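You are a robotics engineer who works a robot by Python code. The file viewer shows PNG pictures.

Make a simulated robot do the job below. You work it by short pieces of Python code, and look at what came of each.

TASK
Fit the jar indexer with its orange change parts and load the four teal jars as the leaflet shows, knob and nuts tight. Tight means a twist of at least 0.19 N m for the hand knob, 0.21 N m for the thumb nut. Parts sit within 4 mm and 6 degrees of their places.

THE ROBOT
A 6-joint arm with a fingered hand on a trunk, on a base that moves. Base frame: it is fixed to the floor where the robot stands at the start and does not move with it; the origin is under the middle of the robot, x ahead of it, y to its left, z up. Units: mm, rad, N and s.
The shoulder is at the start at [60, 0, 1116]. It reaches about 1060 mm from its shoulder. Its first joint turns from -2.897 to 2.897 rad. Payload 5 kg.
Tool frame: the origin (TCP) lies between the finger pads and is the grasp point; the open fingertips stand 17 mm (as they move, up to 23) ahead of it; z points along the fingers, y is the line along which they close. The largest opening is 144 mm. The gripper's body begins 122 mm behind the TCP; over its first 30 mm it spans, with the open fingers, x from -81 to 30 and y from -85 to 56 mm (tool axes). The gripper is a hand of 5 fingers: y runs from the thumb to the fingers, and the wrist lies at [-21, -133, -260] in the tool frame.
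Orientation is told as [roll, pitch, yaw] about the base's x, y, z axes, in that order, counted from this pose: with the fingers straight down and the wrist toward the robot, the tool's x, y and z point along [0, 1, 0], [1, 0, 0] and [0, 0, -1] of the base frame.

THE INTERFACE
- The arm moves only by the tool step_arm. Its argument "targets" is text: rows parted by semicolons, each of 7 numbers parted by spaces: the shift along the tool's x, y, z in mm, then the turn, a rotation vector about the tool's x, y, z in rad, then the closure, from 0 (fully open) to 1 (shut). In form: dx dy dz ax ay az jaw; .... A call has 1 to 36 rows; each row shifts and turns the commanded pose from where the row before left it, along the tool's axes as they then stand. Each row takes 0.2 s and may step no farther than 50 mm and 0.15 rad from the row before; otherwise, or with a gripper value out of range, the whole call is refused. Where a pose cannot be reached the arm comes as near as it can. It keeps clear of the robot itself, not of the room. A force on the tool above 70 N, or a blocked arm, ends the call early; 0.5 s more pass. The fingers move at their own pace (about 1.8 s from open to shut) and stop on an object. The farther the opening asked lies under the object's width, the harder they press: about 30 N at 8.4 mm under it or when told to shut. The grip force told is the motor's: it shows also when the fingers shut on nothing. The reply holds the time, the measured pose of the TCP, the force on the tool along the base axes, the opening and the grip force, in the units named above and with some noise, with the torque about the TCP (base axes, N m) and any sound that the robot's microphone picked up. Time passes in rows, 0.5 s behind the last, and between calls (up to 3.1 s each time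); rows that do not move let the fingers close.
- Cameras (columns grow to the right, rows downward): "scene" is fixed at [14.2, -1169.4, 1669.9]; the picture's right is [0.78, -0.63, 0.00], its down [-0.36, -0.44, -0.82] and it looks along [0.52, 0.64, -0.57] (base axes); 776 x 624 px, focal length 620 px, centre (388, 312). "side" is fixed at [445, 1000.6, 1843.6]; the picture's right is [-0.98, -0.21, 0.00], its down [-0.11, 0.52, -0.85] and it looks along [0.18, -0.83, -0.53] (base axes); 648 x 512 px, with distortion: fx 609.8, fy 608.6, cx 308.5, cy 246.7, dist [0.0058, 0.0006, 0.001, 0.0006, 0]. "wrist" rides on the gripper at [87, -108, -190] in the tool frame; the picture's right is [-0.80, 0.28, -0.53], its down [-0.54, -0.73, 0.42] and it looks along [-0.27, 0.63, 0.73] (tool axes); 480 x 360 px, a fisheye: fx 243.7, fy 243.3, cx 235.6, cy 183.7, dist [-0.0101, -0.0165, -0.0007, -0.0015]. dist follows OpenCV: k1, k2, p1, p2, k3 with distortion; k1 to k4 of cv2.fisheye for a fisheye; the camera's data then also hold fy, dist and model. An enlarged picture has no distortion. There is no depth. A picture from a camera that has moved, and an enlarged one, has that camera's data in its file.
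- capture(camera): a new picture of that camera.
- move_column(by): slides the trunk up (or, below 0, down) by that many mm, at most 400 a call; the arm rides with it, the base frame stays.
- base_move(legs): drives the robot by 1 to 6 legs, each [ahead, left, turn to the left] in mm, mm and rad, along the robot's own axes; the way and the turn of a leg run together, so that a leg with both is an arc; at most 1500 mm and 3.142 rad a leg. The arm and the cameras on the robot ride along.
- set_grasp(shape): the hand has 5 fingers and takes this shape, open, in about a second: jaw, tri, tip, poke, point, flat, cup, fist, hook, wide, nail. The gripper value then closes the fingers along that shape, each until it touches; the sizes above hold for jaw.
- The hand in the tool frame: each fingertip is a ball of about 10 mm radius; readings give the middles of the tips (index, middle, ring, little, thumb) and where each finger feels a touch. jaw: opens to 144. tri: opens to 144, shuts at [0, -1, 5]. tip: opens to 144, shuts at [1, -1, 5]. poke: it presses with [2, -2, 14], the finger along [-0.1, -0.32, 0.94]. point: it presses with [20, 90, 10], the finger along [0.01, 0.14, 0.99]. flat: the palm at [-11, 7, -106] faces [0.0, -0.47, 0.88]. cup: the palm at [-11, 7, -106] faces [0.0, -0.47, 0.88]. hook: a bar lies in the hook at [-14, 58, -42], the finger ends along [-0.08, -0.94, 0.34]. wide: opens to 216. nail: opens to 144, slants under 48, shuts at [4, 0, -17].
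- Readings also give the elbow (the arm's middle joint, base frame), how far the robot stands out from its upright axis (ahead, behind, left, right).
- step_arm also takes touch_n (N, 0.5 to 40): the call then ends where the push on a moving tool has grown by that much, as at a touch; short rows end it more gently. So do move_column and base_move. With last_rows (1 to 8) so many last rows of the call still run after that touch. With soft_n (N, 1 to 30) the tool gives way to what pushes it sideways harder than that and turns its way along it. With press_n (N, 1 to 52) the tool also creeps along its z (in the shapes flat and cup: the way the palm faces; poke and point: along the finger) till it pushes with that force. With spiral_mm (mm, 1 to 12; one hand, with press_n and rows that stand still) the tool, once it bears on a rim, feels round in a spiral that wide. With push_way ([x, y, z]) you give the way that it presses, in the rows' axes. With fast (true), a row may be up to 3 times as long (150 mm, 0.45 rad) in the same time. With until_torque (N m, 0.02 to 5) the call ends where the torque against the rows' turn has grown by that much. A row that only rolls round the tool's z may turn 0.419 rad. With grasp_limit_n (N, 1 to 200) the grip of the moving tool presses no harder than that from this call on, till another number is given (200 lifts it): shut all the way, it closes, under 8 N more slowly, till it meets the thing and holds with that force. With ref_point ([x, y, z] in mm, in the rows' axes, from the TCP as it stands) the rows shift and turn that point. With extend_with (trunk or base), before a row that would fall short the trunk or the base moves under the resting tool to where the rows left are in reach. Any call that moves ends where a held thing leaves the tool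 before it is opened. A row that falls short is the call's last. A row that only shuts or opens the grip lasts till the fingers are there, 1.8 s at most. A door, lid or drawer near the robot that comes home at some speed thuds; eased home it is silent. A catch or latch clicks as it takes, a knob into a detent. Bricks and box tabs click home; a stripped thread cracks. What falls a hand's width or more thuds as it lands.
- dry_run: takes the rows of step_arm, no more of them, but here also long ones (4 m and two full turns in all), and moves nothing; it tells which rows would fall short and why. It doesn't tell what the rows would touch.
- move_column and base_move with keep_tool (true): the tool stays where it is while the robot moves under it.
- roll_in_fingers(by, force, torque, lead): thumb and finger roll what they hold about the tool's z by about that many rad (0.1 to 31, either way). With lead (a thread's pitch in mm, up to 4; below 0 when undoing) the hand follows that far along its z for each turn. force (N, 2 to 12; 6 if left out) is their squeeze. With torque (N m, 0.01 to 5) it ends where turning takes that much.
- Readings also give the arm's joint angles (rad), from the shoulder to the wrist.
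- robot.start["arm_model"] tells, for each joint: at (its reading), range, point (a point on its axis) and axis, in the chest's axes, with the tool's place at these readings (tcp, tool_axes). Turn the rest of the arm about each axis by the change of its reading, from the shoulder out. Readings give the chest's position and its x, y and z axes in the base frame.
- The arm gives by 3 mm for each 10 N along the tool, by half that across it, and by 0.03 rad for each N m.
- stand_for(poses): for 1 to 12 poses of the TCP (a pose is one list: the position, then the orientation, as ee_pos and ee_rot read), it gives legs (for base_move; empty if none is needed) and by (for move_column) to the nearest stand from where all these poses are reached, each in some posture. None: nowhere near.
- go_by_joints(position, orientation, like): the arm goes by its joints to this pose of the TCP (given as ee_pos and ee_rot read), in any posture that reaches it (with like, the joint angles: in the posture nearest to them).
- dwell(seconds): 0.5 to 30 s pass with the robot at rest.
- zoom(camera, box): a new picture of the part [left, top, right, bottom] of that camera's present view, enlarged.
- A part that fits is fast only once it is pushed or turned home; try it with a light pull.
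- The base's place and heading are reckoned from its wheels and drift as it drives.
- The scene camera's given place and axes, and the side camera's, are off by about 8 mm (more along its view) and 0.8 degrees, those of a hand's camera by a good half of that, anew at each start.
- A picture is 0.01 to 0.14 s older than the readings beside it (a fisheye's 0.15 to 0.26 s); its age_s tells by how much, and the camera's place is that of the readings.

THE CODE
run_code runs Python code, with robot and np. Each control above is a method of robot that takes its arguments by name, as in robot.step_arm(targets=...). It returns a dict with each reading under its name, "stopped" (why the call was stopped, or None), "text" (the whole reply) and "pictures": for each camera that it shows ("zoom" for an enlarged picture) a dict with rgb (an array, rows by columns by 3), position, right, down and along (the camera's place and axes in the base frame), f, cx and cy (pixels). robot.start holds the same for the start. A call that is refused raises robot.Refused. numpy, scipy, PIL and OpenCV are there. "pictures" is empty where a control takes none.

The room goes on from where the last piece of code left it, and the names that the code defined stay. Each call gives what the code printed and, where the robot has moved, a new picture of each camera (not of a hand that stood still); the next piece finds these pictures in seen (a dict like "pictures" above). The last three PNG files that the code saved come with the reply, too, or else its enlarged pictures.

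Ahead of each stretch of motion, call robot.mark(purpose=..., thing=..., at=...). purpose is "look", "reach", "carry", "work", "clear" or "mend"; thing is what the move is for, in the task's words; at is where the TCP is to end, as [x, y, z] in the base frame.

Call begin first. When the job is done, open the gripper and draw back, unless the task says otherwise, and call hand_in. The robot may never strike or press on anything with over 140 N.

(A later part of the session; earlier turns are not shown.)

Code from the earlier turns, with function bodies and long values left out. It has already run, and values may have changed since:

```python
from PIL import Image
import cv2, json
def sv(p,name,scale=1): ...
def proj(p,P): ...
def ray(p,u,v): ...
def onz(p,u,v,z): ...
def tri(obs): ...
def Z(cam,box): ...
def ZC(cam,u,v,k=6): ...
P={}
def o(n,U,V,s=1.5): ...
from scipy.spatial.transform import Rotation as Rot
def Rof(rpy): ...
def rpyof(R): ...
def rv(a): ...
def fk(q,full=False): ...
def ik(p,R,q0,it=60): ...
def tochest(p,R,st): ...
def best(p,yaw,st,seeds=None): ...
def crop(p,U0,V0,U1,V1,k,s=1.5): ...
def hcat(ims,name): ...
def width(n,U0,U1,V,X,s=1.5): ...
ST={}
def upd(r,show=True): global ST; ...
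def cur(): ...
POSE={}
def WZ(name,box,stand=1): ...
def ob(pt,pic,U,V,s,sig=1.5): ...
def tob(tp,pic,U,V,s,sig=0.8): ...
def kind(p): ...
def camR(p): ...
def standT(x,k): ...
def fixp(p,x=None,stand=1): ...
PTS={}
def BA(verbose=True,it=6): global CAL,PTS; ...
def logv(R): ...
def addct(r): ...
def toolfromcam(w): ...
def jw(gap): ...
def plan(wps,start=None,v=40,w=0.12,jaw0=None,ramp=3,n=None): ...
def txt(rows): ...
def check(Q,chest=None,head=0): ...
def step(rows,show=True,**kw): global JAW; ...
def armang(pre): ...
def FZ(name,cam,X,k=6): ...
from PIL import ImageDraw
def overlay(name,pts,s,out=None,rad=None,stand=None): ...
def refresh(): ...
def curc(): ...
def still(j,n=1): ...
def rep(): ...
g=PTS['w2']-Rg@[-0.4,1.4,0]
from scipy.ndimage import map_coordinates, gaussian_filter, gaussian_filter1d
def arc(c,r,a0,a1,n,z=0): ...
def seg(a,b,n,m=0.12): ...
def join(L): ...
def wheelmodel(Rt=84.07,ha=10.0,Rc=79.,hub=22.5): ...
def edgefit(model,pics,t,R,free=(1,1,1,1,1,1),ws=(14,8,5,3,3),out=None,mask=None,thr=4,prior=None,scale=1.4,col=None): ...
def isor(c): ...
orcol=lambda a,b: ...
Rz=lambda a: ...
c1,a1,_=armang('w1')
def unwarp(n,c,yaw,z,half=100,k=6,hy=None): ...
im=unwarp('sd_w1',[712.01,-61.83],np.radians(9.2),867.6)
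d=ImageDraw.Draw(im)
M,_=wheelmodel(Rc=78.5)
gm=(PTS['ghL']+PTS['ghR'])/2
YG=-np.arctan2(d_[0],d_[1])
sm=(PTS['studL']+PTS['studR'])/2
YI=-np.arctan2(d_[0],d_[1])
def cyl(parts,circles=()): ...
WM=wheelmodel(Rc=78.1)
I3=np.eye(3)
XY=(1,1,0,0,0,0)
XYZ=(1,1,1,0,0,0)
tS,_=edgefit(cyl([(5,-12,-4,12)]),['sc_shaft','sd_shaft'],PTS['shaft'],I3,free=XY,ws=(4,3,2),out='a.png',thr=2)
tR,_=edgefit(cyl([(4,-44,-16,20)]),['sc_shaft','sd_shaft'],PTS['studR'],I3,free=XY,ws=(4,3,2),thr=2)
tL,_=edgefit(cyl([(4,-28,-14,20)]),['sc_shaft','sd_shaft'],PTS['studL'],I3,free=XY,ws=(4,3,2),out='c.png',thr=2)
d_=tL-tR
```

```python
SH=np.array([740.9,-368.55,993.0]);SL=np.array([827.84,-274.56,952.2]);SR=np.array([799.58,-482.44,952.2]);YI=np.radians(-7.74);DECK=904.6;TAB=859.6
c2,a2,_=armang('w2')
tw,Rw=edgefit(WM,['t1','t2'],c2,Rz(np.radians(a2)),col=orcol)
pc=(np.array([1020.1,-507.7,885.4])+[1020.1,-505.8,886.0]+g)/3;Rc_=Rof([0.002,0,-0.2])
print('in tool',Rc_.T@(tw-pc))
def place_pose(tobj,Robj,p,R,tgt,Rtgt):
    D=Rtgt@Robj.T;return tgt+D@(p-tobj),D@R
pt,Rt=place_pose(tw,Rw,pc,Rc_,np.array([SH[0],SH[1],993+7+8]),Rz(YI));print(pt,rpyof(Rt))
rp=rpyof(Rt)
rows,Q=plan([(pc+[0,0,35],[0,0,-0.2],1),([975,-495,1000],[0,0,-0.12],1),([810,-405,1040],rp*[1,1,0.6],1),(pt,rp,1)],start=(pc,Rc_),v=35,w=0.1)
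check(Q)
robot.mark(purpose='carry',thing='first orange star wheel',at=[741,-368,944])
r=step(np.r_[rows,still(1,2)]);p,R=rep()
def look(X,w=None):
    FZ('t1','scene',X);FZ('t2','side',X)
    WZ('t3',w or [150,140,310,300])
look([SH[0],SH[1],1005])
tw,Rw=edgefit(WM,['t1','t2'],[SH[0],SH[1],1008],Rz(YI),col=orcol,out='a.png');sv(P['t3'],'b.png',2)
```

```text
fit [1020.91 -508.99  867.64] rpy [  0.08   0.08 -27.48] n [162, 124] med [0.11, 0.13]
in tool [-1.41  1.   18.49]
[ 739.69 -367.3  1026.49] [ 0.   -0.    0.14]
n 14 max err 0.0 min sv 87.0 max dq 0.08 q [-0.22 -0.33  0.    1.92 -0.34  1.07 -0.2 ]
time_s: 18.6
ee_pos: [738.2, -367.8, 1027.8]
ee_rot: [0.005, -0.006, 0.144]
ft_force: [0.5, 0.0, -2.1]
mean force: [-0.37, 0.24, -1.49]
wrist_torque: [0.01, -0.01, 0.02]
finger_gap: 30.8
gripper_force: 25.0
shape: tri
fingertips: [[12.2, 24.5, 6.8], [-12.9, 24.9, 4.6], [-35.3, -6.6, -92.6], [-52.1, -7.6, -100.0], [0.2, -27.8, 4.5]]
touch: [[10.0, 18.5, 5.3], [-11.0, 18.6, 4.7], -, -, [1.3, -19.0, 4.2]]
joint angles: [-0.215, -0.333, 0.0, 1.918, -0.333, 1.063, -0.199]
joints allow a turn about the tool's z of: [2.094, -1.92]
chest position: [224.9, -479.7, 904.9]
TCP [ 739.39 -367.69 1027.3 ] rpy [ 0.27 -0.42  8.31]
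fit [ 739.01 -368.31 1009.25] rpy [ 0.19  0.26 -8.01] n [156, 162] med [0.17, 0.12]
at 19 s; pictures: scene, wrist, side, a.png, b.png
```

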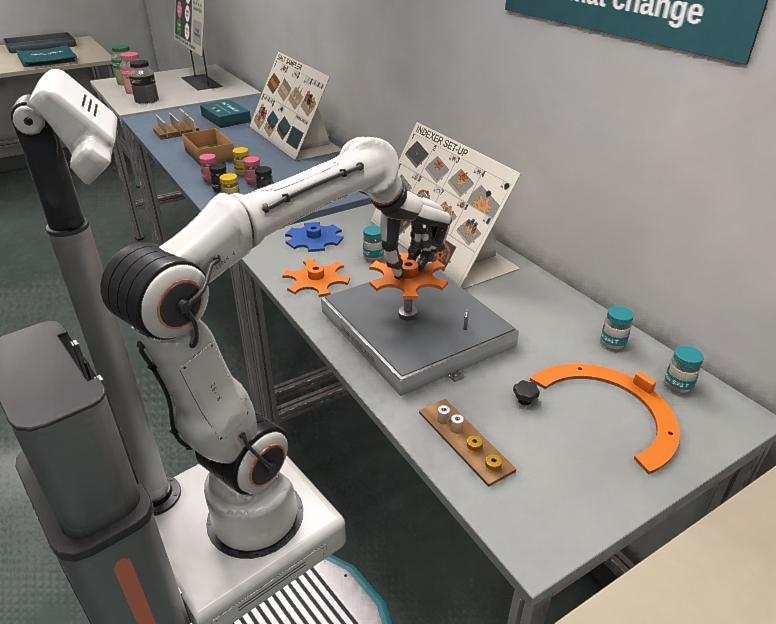

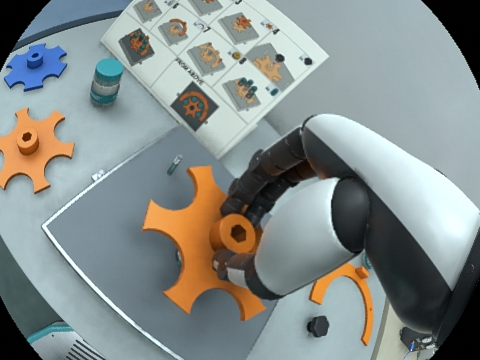

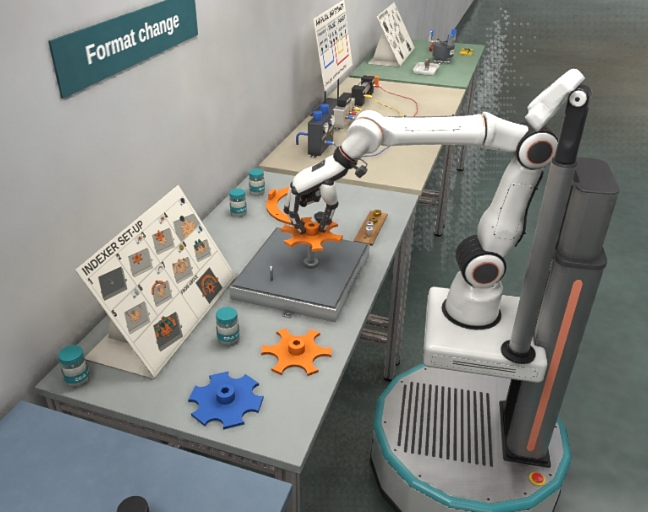

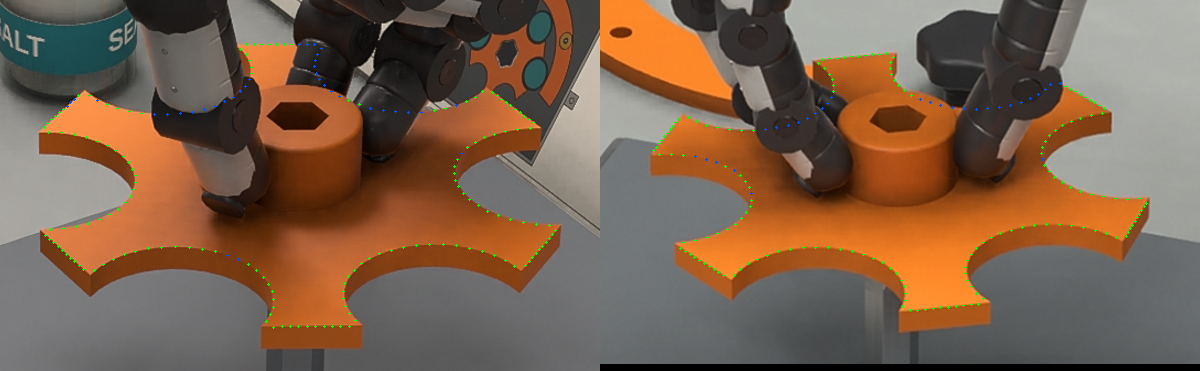

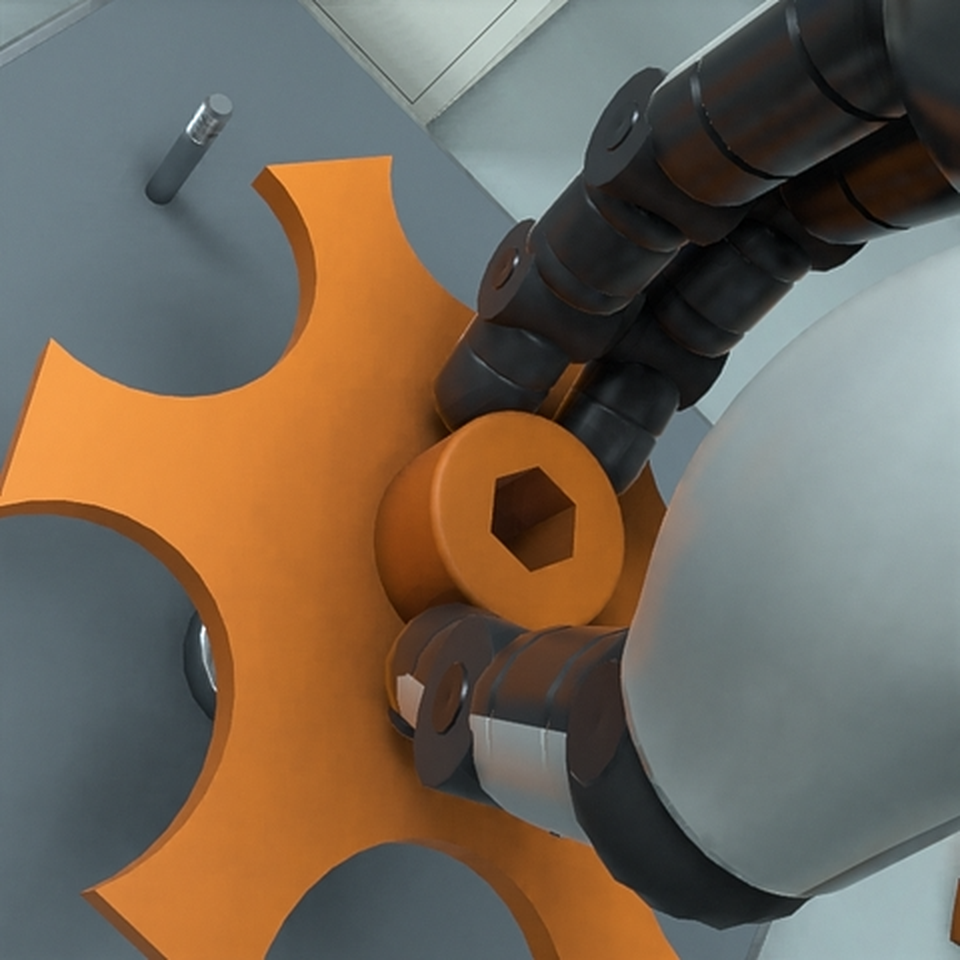

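```python
def avgpose():
    p1,R1=cur();p2,R2=curc();return (p1+p2)/2,Rot.from_matrix([R1,R2]).mean().as_matrix()
def vline(p,R,pts,jaw=1.0):
    """rows through explicit poses [(p,R)]"""
    rows=[]
    for q,Rn in pts:
        rows.append(np.r_[R.T@(q-p),logv(R.T@Rn),jaw]);p,R=q,Rn
    return np.array(rows)
p,R=avgpose()
p1,R1=place_pose(tw,Rw,p,R,np.array([SH[0],SH[1],tw[2]-4]),Rz(YI))
pts=[(p1,R1)]+[(p1-[0,0,d],R1) for d in np.arange(5,83.1,5.2)]
r=step(vline(p,R,pts),touch_n=8)
look([SH[0],SH[1],940]);p,R=rep()
tw,Rw=edgefit(WM,['t1','t2'],[SH[0],SH[1],p[2]-18.2],Rz(YI),col=orcol,out='a.png');sv(P['t3'],'b.png',2)
```

```text
time_s: 22.4
ee_pos: [739.3, -367.8, 942.7]
ee_rot: [-0.001, -0.003, 0.15]
ft_force: [-0.4, 0.8, 4.1]
wrist_torque: [0.01, -0.08, 0.01]
finger_gap: 31.4
gripper_force: 25.2
shape: tri
fingertips: [[12.2, 24.5, 6.8], [-12.9, 24.9, 4.6], [-35.3, -6.6, -92.6], [-52.1, -7.6, -100.0], [0.2, -27.8, 4.5]]
touch: [[9.1, 18.4, 6.1], [-9.8, 18.3, 5.1], -, -, [0.6, -18.1, 4.1]]
joint angles: [-0.216, -0.323, 0.0, 2.114, -0.276, 0.819, -0.115]
joints allow a turn about the tool's z of: [2.618, -2.094]
chest position: [224.8, -479.6, 905.0]
TCP [ 738.42 -366.96  943.54] rpy [-0.05 -0.13  8.57]
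fit [ 740.49 -368.72  924.64] rpy [ 0.11  0.21 -7.73] n [146, 149] med [0.17, 0.12]
at 22 s; pictures: scene, wrist, side, a.png, b.png
```

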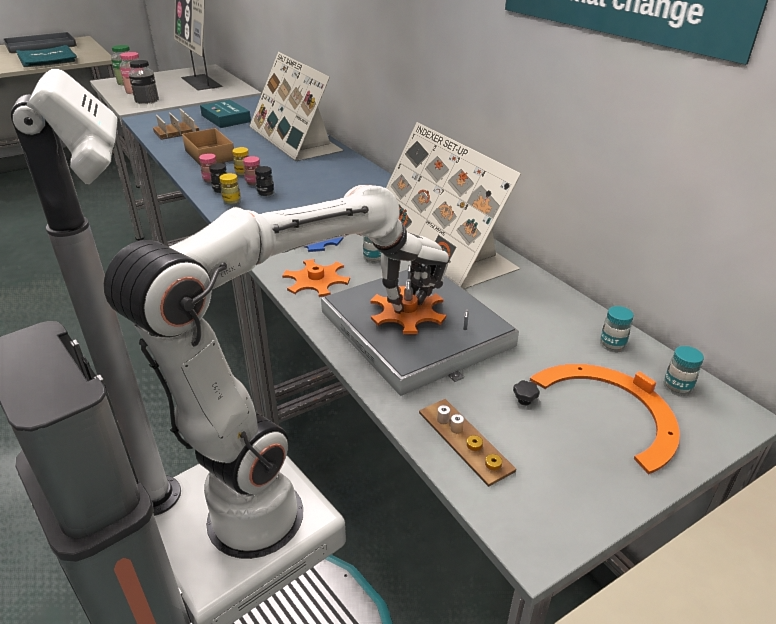

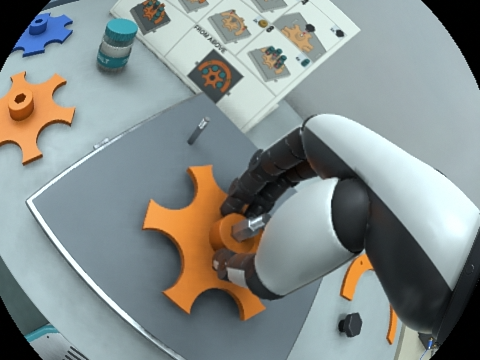

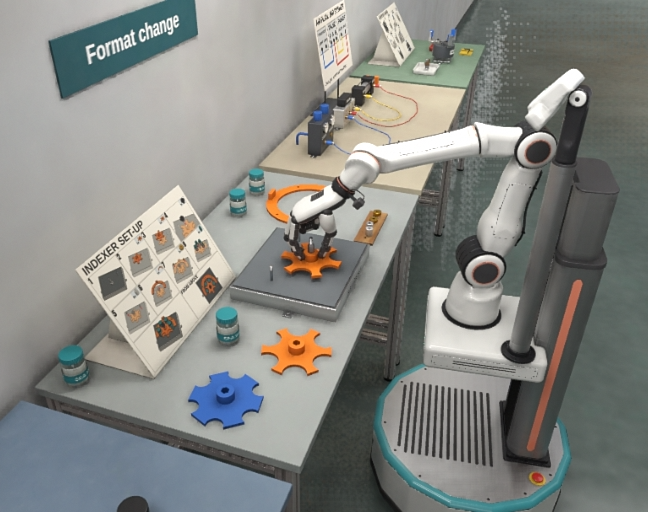

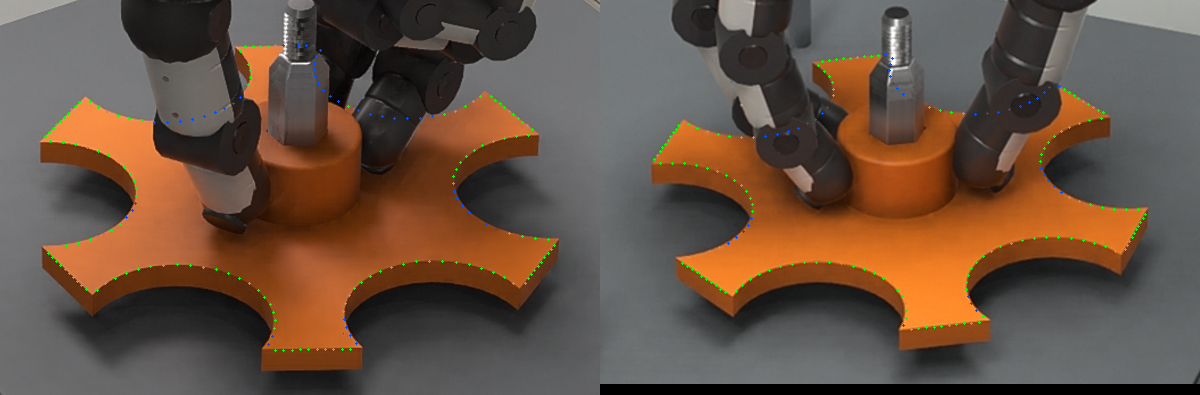

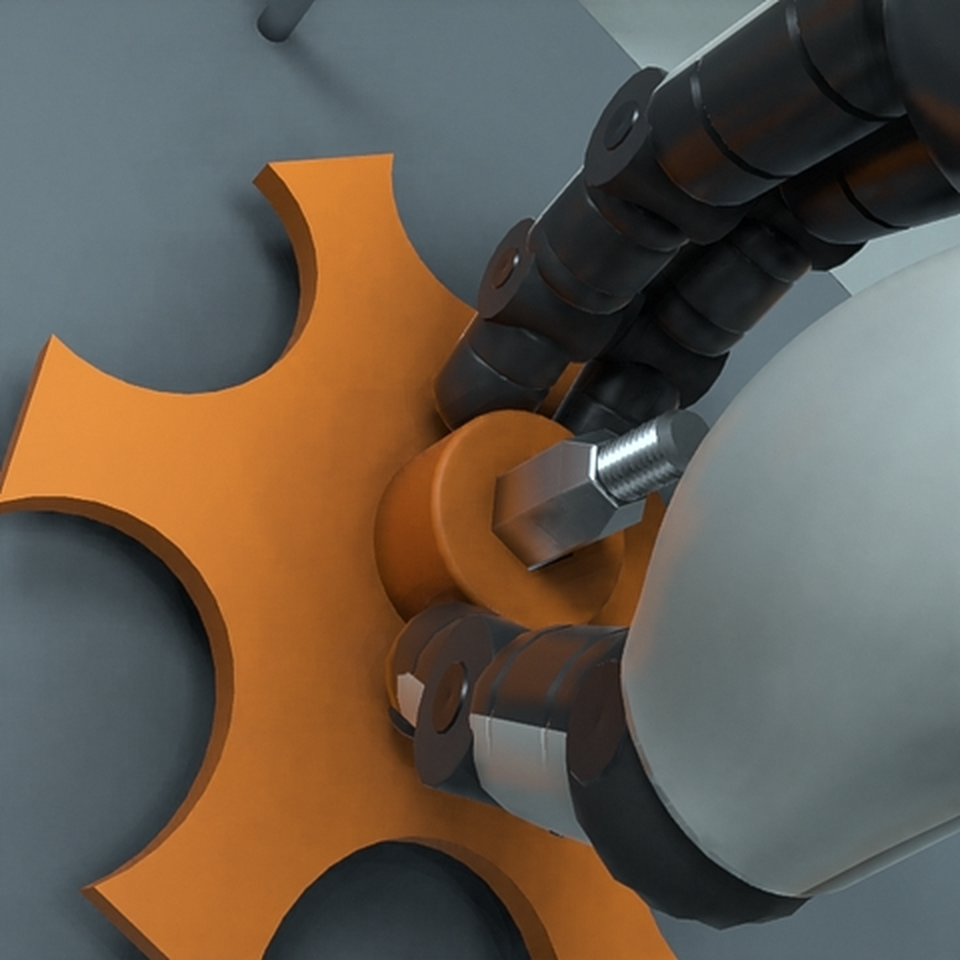

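```python
p,R=avgpose();rp=rpyof(R)
robot.mark(purpose='clear',thing='first orange star wheel',at=[740,-367,1022])
rows,Q=plan([(p+[0,0,78],rp,jw(58))],start=(p,R),jaw0=jw(58),v=30,ramp=2)
r=step(np.r_[still(jw(58)),rows],show=False);print(r['stopped'],r['ee_pos'],r['finger_gap'])
W1=np.array([712.01,-61.83,867.6])
Rg=Rof([0,0,0.45]);g=W1-Rg@[-0.6,1.0,0];g[2]=886.5
robot.mark(purpose='reach',thing='second orange star wheel',at=g.tolist())
rows,Q=plan([([735,-290,1030],[0,0,0.2],jw(58)),([714,-105,975],[0,0,0.42],jw(58)),(g+[0,0,35],[0,0,0.45],jw(56)),(g,[0,0,0.45],jw(52))],start=avgpose(),v=38)
check(Q)
r=step(np.r_[rows,still(jw(52),2),still(1.0)],grasp_limit_n=25)
p,R=rep();look(W1+[0,0,10])
tw,Rw=edgefit(WM,['t1','t2'],W1,Rz(np.radians(9.2)),col=orcol,out='a.png')
```

```text
None [742.0, -368.7, 1016.2] 58.4
n 13 max err 0.0 min sv 82.0 max dq 0.09 q [-0.82  0.07  0.    1.86 -0.57  0.74  0.42]
time_s: 30.6
ee_pos: [711.3, -62.0, 886.5]
ee_rot: [-0.005, -0.001, 0.446]
ft_force: [0.2, 0.0, -0.2]
mean force: [0.07, 0.06, 0.08]
wrist_torque: [0.01, -0.03, -0.01]
finger_gap: 31.8
gripper_force: 23.5
shape: tri
fingertips: [[12.4, 23.8, 6.6], [-12.9, 25.1, 4.9], [-35.7, -10.3, -87.0], [-51.5, -9.7, -95.7], [0.8, -27.3, 3.5]]
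touch: [[8.6, 17.1, 5.6], [-11.1, 18.1, 5.3], -, -, [-0.7, -19.8, 4.2]]
joint angles: [-0.831, 0.08, 0.0, 1.852, -0.588, 0.742, 0.442]
joints allow a turn about the tool's z of: [2.094, -2.269]
chest position: [225.0, -479.4, 906.5]
TCP [709.72 -60.39 886.67] rpy [-0.35 -0.12 25.49]
fit [710.65 -62.76 867.71] rpy [-0.01  0.1   7.93] n [153, 146] med [0.11, 0.19]
at 31 s; pictures: scene, wrist, side, a.png
```

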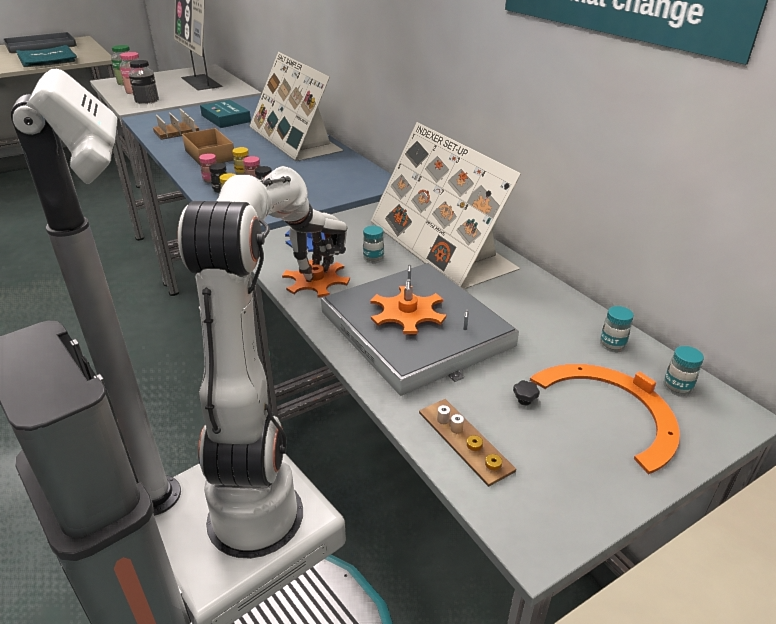

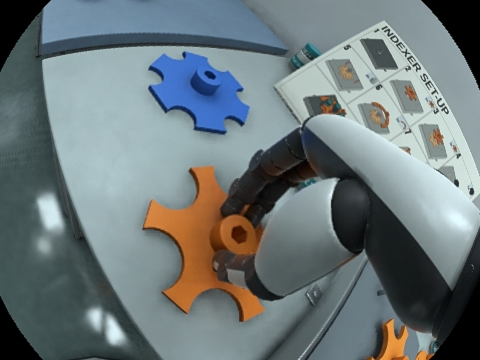

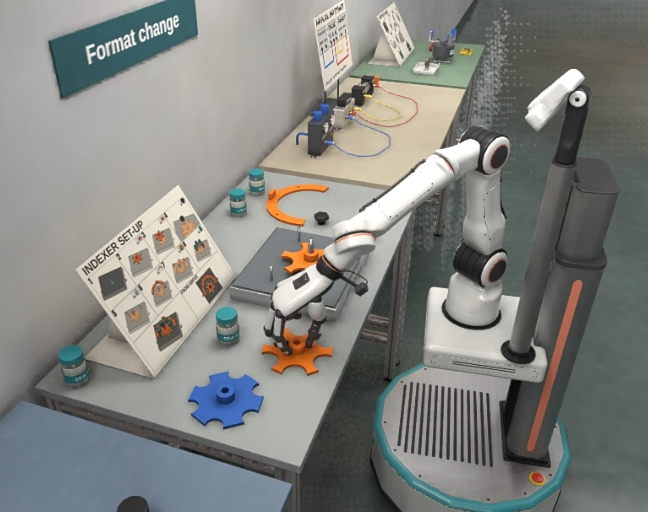

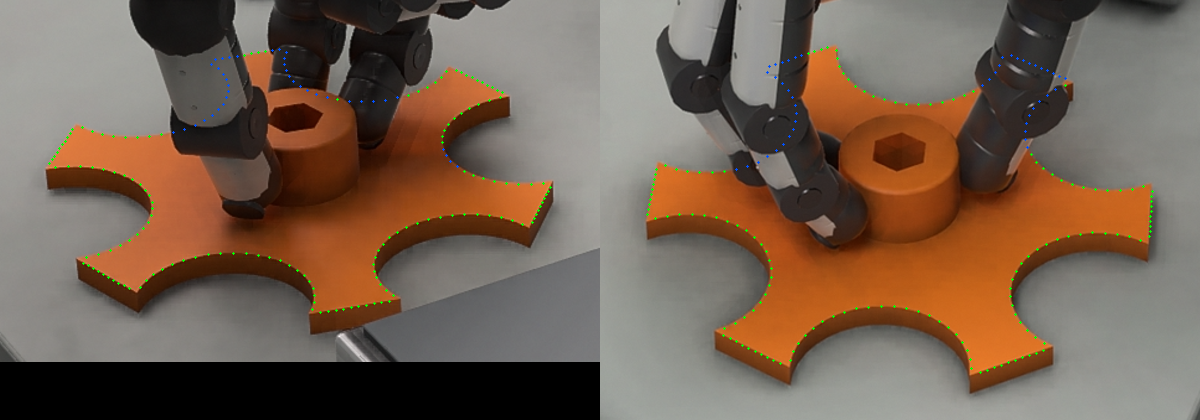

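```python
p,R=avgpose();rp0=rpyof(R)
pt,Rt=place_pose(tw,Rw,p,R,np.array([SH[0],SH[1],993+8+8]),Rz(YI));rp=rpyof(Rt);print(pt,rp)
rows,Q=plan([(p+[0,0,45],rp0,1),([715,-130,1005],[0,0,0.38],1),([732,-275,1040],[0,0,0.24],1),(pt,rp,1)],start=(p,R),v=35,w=0.1)
check(Q)
robot.mark(purpose='carry',thing='second orange star wheel',at=[740,-368,974])
r=step(np.r_[rows,still(1,2)]);p,R=rep()
look([SH[0],SH[1],1005])
tw,Rw=edgefit(WM,['t1','t2'],[SH[0],SH[1],1009],Rz(YI),col=orcol,out='a.png')
```

```text
[ 741.15 -367.   1027.87] [-0.01 -0.    0.17]
n 14 max err 0.0 min sv 85.0 max dq 0.08 q [-0.21 -0.33  0.    1.91 -0.32  1.06 -0.24]
time_s: 34.0
ee_pos: [741.5, -368.2, 1028.9]
ee_rot: [-0.004, -0.005, 0.177]
ft_force: [0.6, 0.3, -1.6]
mean force: [0.3, -0.43, -1.08]
wrist_torque: [0.01, 0.04, 0.0]
finger_gap: 30.4
gripper_force: 24.9
shape: tri
fingertips: [[12.4, 23.8, 6.6], [-12.4, 24.9, 5.3], [-36.4, -5.3, -92.9], [-52.0, -8.3, -100.4], [0.8, -27.3, 3.5]]
touch: [[8.8, 17.1, 5.5], [-9.7, 17.4, 5.0], -, -, [0.1, -19.8, 3.8]]
joint angles: [-0.206, -0.323, 0.0, 1.906, -0.311, 1.061, -0.25]
joints allow a turn about the tool's z of: [2.094, -1.92]
chest position: [224.3, -480.1, 905.0]
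TCP [ 741.78 -368.61 1028.77] rpy [-0.26 -0.3  10.01]
fit [ 741.83 -369.21 1009.57] rpy [ 1.02  0.06 -6.81] n [159, 160] med [0.17, 0.12]
at 34 s; pictures: scene, wrist, side, a.png
```

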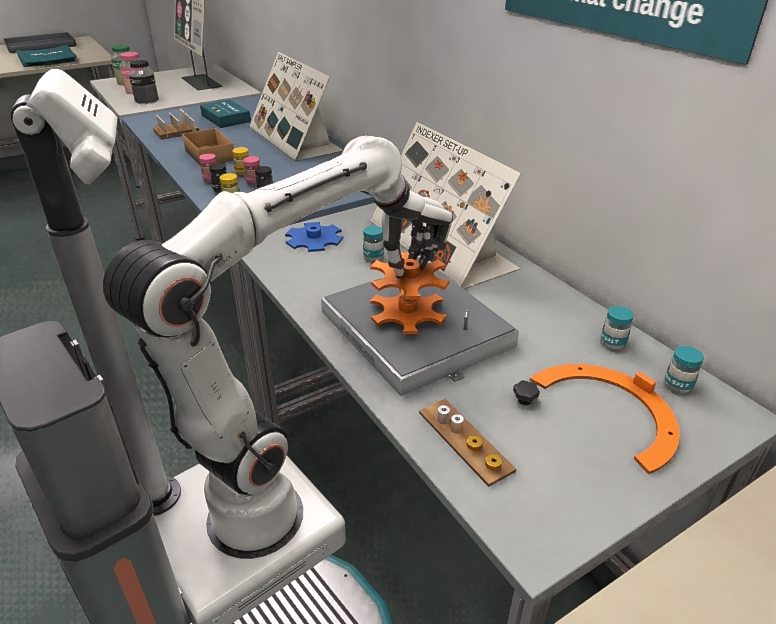

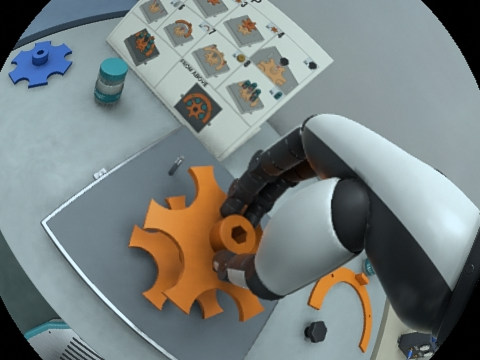

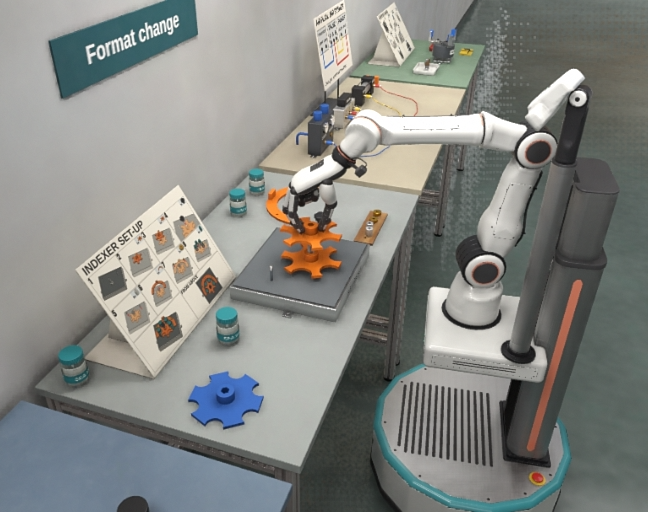

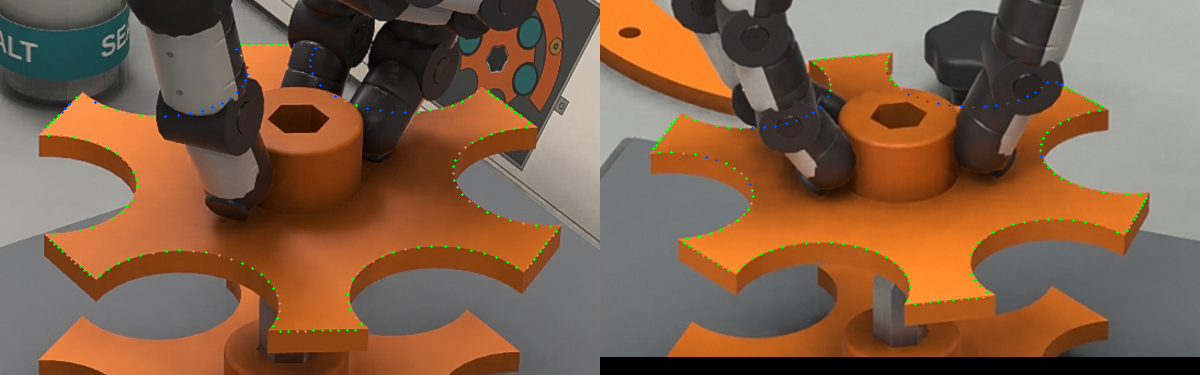

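```python
p,R=avgpose()
p1,R1=place_pose(tw,Rw,p,R,np.array([SH[0],SH[1],tw[2]-4]),Rz(YI))
pts=[(p1,R1)]+[(p1-[0,0,d],R1) for d in np.linspace(5,tw[2]-4-952.8,10)]
r=step(vline(p,R,pts),touch_n=8)
look([SH[0],SH[1],960]);p,R=rep()
tw,Rw=edgefit(WM,['t1','t2'],[SH[0],SH[1],p[2]-19],Rz(YI),col=orcol,out='a.png');sv(P['t3'],'b.png',2)
```

```text
time_s: 36.6
ee_pos: [740.5, -366.4, 973.0]
ee_rot: [-0.022, -0.002, 0.162]
ft_force: [-1.8, 0.9, 4.9]
wrist_torque: [0.02, -0.04, 0.02]
finger_gap: 30.4
gripper_force: 25.2
shape: tri
fingertips: [[12.4, 24.3, 4.8], [-12.4, 24.9, 5.3], [-36.4, -5.3, -92.9], [-52.0, -8.3, -100.4], [0.1, -27.3, 4.3]]
touch: [[9.1, 17.3, 6.5], [-10.2, 17.8, 5.2], -, -, [-0.4, -19.8, 4.1]]
joint angles: [-0.229, -0.325, 0.0, 2.042, -0.319, 0.911, -0.143]
joints allow a turn about the tool's z of: [2.269, -2.094]
chest position: [224.0, -480.1, 905.1]
TCP [ 739.02 -366.65  972.44] rpy [-1.19 -0.15  9.33]
fit [ 740.53 -368.7   954.64] rpy [ 0.07  0.02 -7.76] n [161, 160] med [0.17, 0.12]
at 37 s; pictures: scene, wrist, side, a.png, b.png
```

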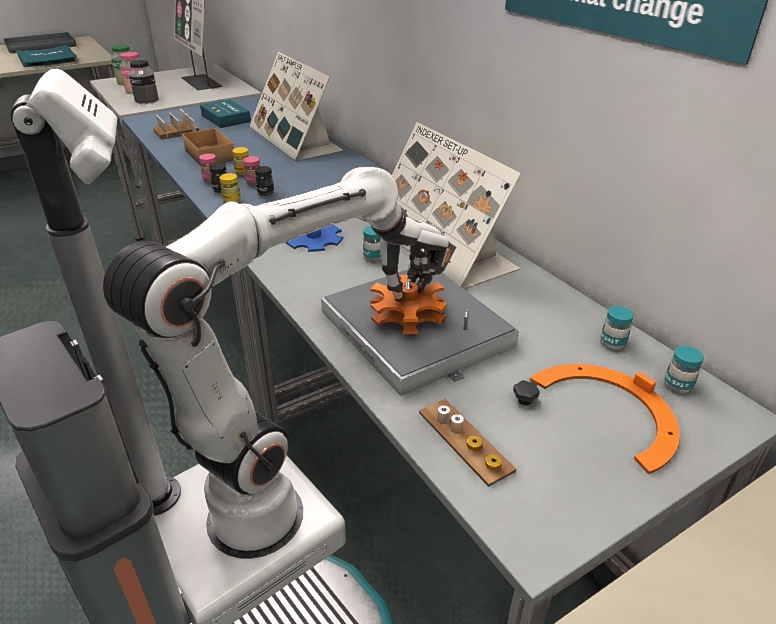

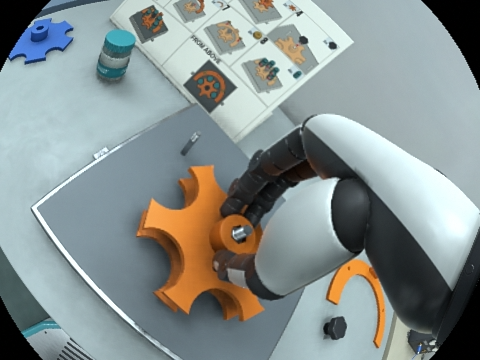

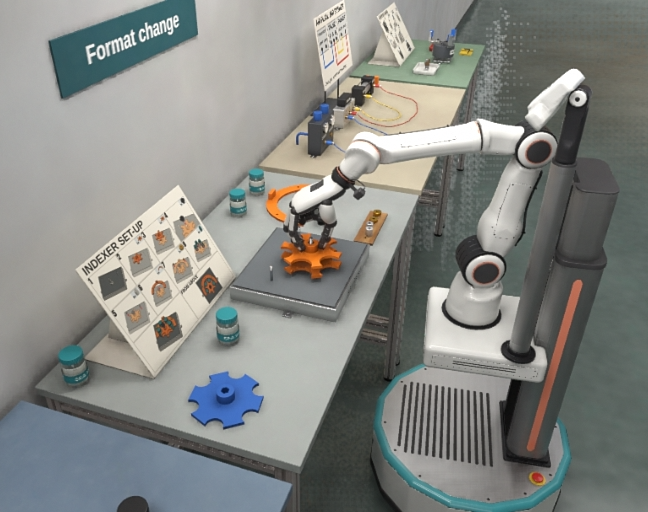

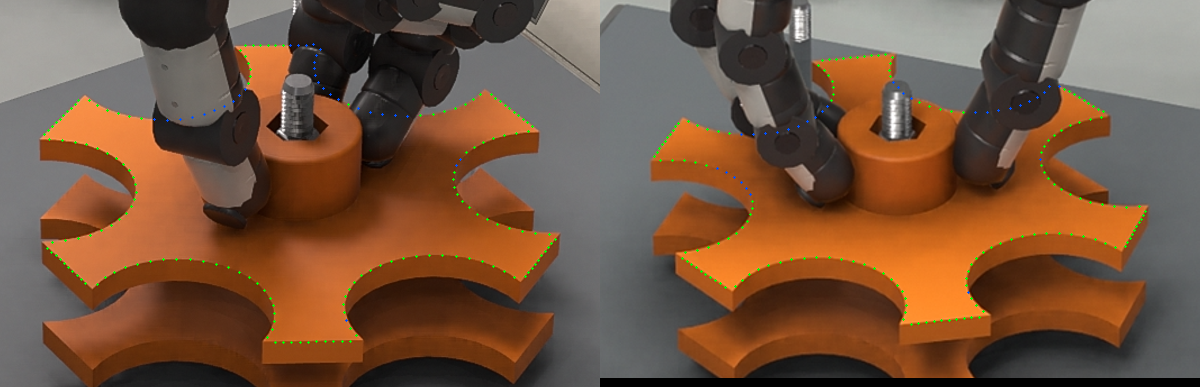

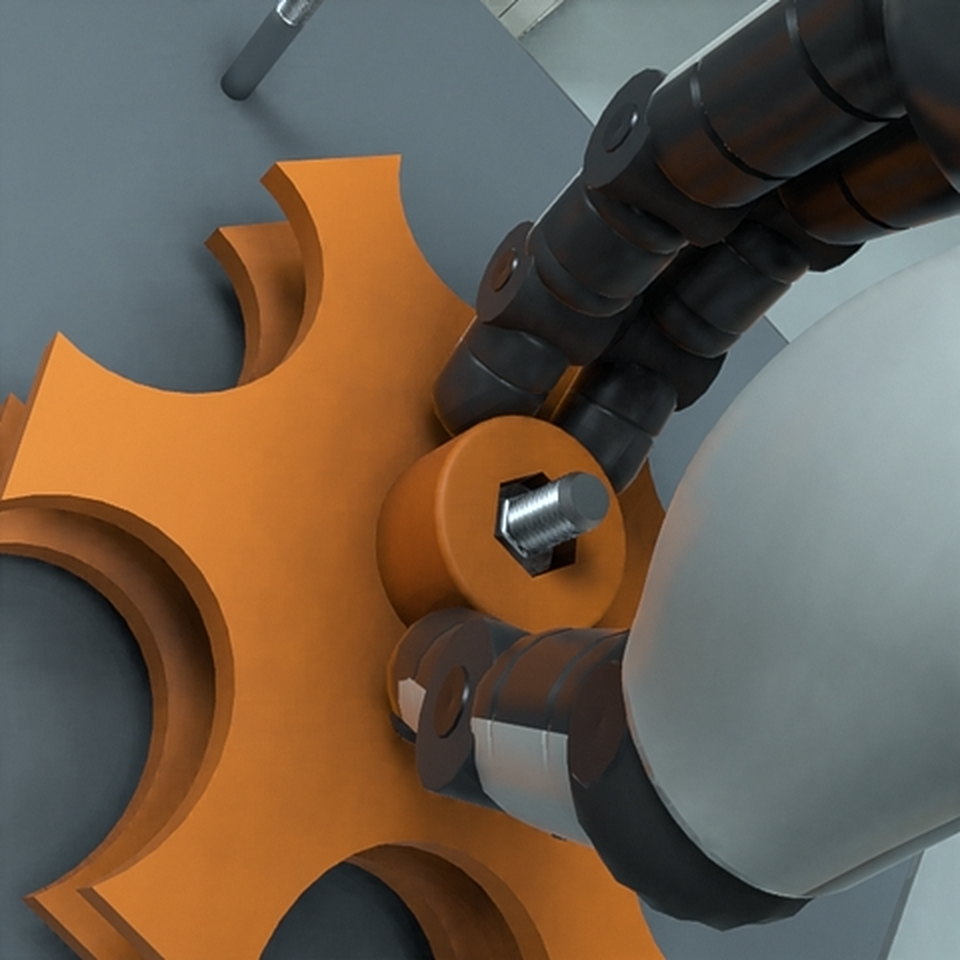

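```python
u,v=proj(fixp(seen['wrist']),SH-[0,0,8])[0]
WZ('th',[u-30,v-22,u+30,v+22])
def vstrip(n,X,r,z0,z1,k=30):
    c=fixp(P[n]);v=c['position']-X;a=np.arctan2(v[1],v[0])
    zs=np.arange(z1,z0,-1/k);an=a+np.linspace(-1.3,1.3,int(2.6*r*k))
    A,Zz=np.meshgrid(an,zs);W=np.c_[X[0]+r*np.cos(A.ravel()),X[1]+r*np.sin(A.ravel()),Zz.ravel()]
    u=proj(c,W).astype('f4')-.5
    return Image.fromarray(cv2.remap(P[n]['rgb'],u[:,0].reshape(A.shape),u[:,1].reshape(A.shape),cv2.INTER_CUBIC))
L=[vstrip('th',SH,5,973,997),vstrip('t1',SH,5,973,997),vstrip('sc_shaft',SR,4,932,956)]
for im in L:
    g_=np.array(im).astype(float).mean(2)[210:540].mean(1);g_-=gaussian_filter1d(g_,25);F=np.abs(np.fft.rfft(g_*np.hanning(len(g_)),8192));f=np.fft.rfftfreq(8192,1/30);m=(f>0.35)&(f<1.3);print('pitch',1/f[m][F[m].argmax()])
hcat(L,'a.png')
K=PTS['knob'];print(K)
hcat([unwarp('sc_small',K,0,890.6,half=35,k=9),unwarp('sd_small',K,0,890.6,half=35,k=9)],'b.png')
hcat([crop(P['sc_small'],860,0,1140,270,3.6),crop(P['sd_small'],190,290,360,450,6)],'c.png')
```

```text
pitch 0.7713747645951036
pitch 1.468100358422939
pitch 1.4840579710144928
[ 768.82 -672.67  890.67]
at 37 s; pictures: a.png, b.png, c.png
```

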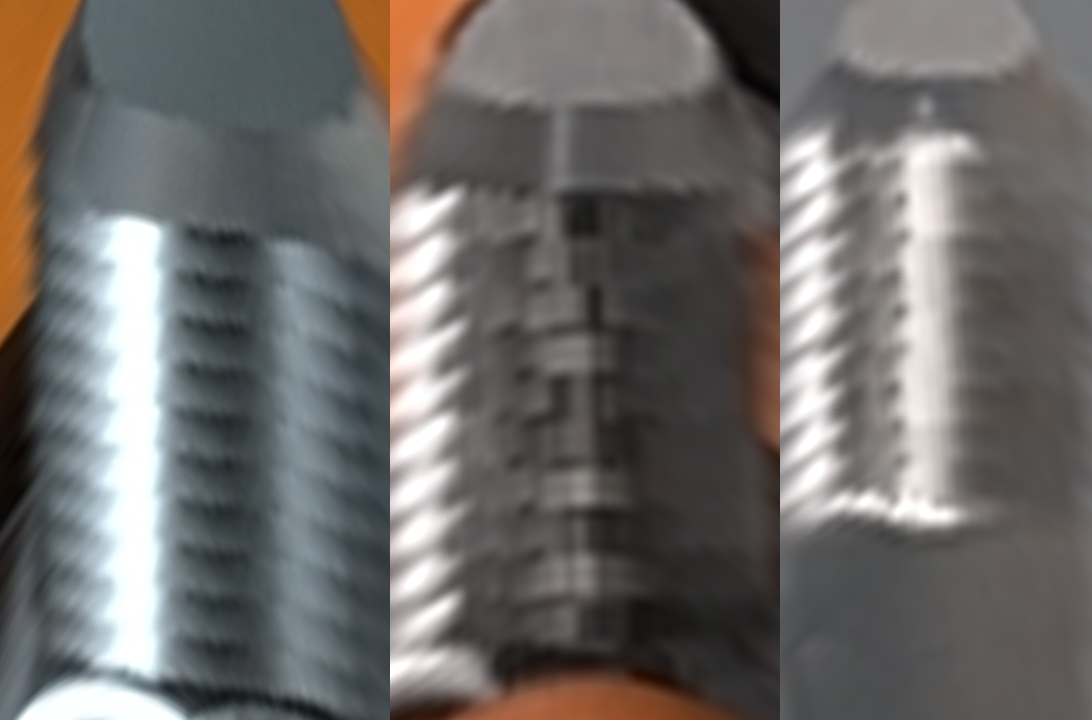

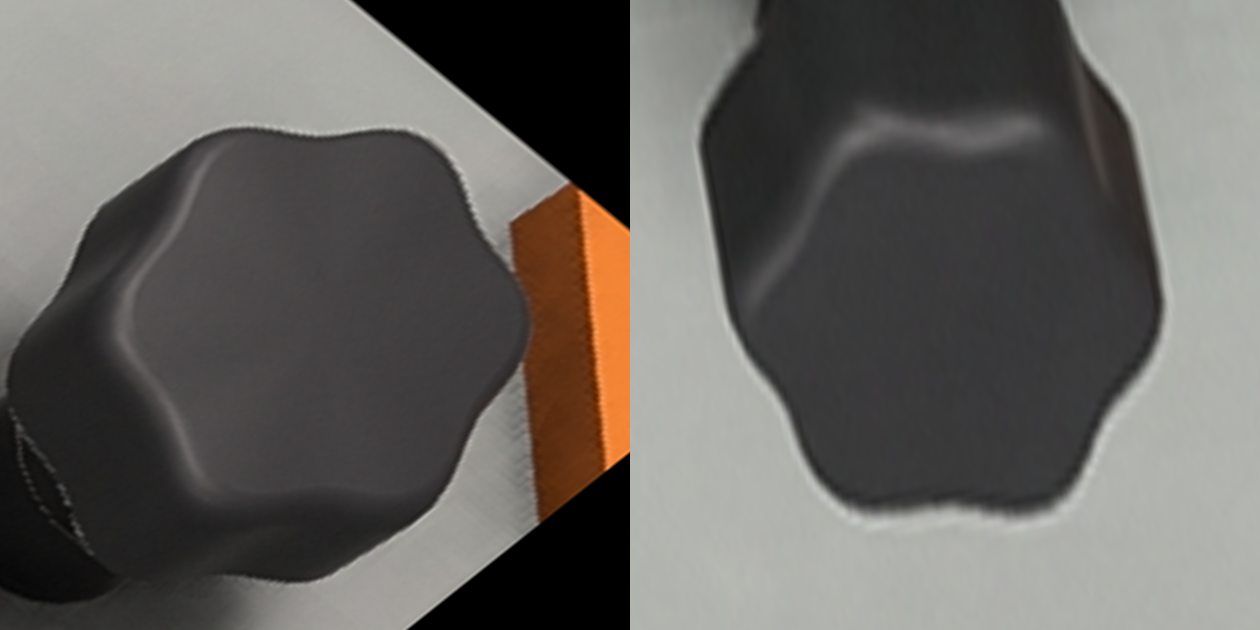

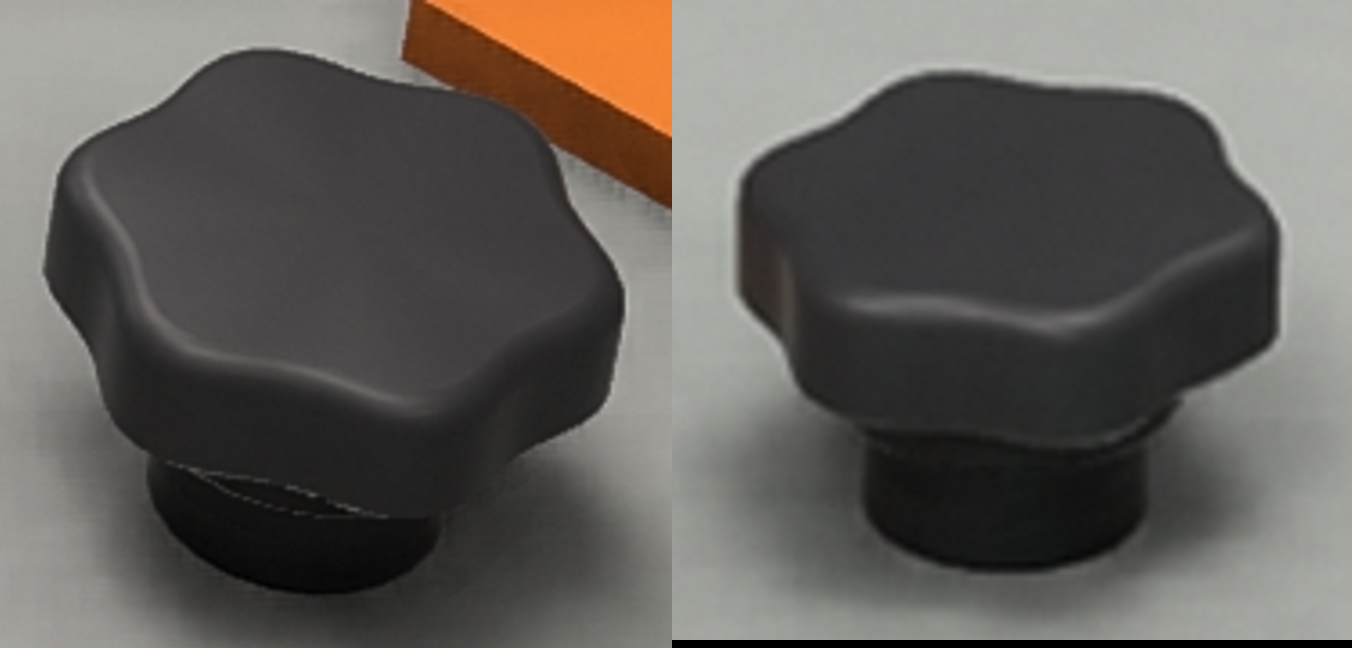

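```python
def knobmodel(c,t,R):
    v=R.T@(c['position']-t);a=np.arctan2(v[1],v[0])
    th=a+np.pi+np.linspace(-1.35,1.35,40);r_=22.4+1.7*np.cos(6*th)-0.4;dr=-6*1.7*np.sin(6*th)
    M=np.c_[r_*np.cos(th),r_*np.sin(th),np.full(40,-0.6)];T=np.c_[dr*np.cos(th)-r_*np.sin(th),dr*np.sin(th)+r_*np.cos(th),0*th];T/=np.linalg.norm(T,axis=1)[:,None]
    return join([(M,T),cyl([(12.2,-30,-27,4)],[(12.2,-30.6,'near')])(c,t,R)])
tk,Rk=edgefit(knobmodel,['sc_small','sd_small'],K,Rz(-0.02),free=(1,1,1,0,0,1),ws=(6,4,3),out='a.png')
tk2,Rk2=edgefit(knobmodel,['sc_small','sd_small'],tk,Rk,ws=(4,3))
yk=logv(Rk)[2]-np.pi/6
p,R=avgpose();rp=rpyof(R)
robot.mark(purpose='clear',thing='second orange star wheel',at=[740,-367,1022])
rows,Q=plan([(p+[0,0,55],[0,0,rp[2]],jw(58))],start=(p,R),jaw0=jw(58),v=28,ramp=2)
r=step(np.r_[still(jw(58)),rows],show=False);print(r['stopped'],r['ee_pos'],r['finger_gap'])
robot.mark(purpose='reach',thing='hand knob',at=[float(tk[0]),float(tk[1]),888])
r=upd(robot.set_grasp(shape='tip'));JAW=0
rows,Q=plan([([752,-480,1020],[0,0,-0.1],jw(100)),([766,-640,965],[0,0,yk+0.08],jw(62)),([tk[0],tk[1],922],[0,0,yk],jw(58))],start=avgpose(),v=38)
check(Q)
r=step(np.r_[rows,still(jw(58),2)]);p,R=rep()
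look(p-[0,0,15]);tp=np.array(ST['fingertips']);TW=p+tp@R.T
hcat([overlay('t1',TW[[0,4]],1,None,10),overlay('t2',TW[[0,4]],1,None,10)],'b.png');overlay('t3',[tk],2,'c.png')
```

```text
fit [ 769.2  -673.28  891.22] rpy [ 0.    0.   -0.83] n [47, 72] med [0.17, 0.28]
fit [ 769.17 -673.14  891.14] rpy [-0.39 -0.41 -0.99] n [45, 72] med [0.14, 0.26]
None [739.6, -367.7, 1025.8] 57.6
time_s: 40.3
ee_pos: [739.3, -367.9, 1025.7]
ee_rot: [0.002, 0.004, 0.16]
ft_force: [0.1, -0.2, -0.2]
wrist_torque: [-0.02, 0.01, 0.01]
finger_gap: 130.5
gripper_force: 0.1
shape: tip
fingertips: [[0.6, 80.0, 4.3], [-12.3, -4.9, -64.7], [-35.0, -9.5, -78.4], [-52.0, -13.0, -87.5], [-0.1, -82.3, 2.6]]
joint angles: [-0.213, -0.319, 0.0, 1.908, -0.325, 1.068, -0.223]
chest position: [224.2, -480.2, 905.0]
n 11 max err 0.0 min sv 77.0 max dq 0.08 q [ 0.38 -0.16  0.    2.02 -0.35  0.76  0.05]
time_s: 43.2
ee_pos: [770.0, -672.6, 922.9]
ee_rot: [0.001, 0.005, -0.535]
ft_force: [-0.5, 0.3, -0.7]
mean force: [0.3, -0.35, -0.67]
wrist_torque: [0.0, 0.02, 0.0]
finger_gap: 56.2
gripper_force: 0.0
shape: tip
fingertips: [[1.3, 38.8, 5.8], [-13.2, -5.3, -67.6], [-35.0, -9.5, -78.4], [-52.0, -13.0, -87.5], [0.2, -40.2, 5.0]]
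joint angles: [0.377, -0.157, 0.0, 2.016, -0.354, 0.759, 0.056]
joints allow a turn about the tool's z of: [2.443, -2.094]
chest position: [224.3, -480.6, 905.0]
TCP [ 770.85 -672.33  922.88] rpy [ -0.07   0.13 -30.86]
at 43 s; pictures: scene, wrist, side, a.png, b.png, c.png
```

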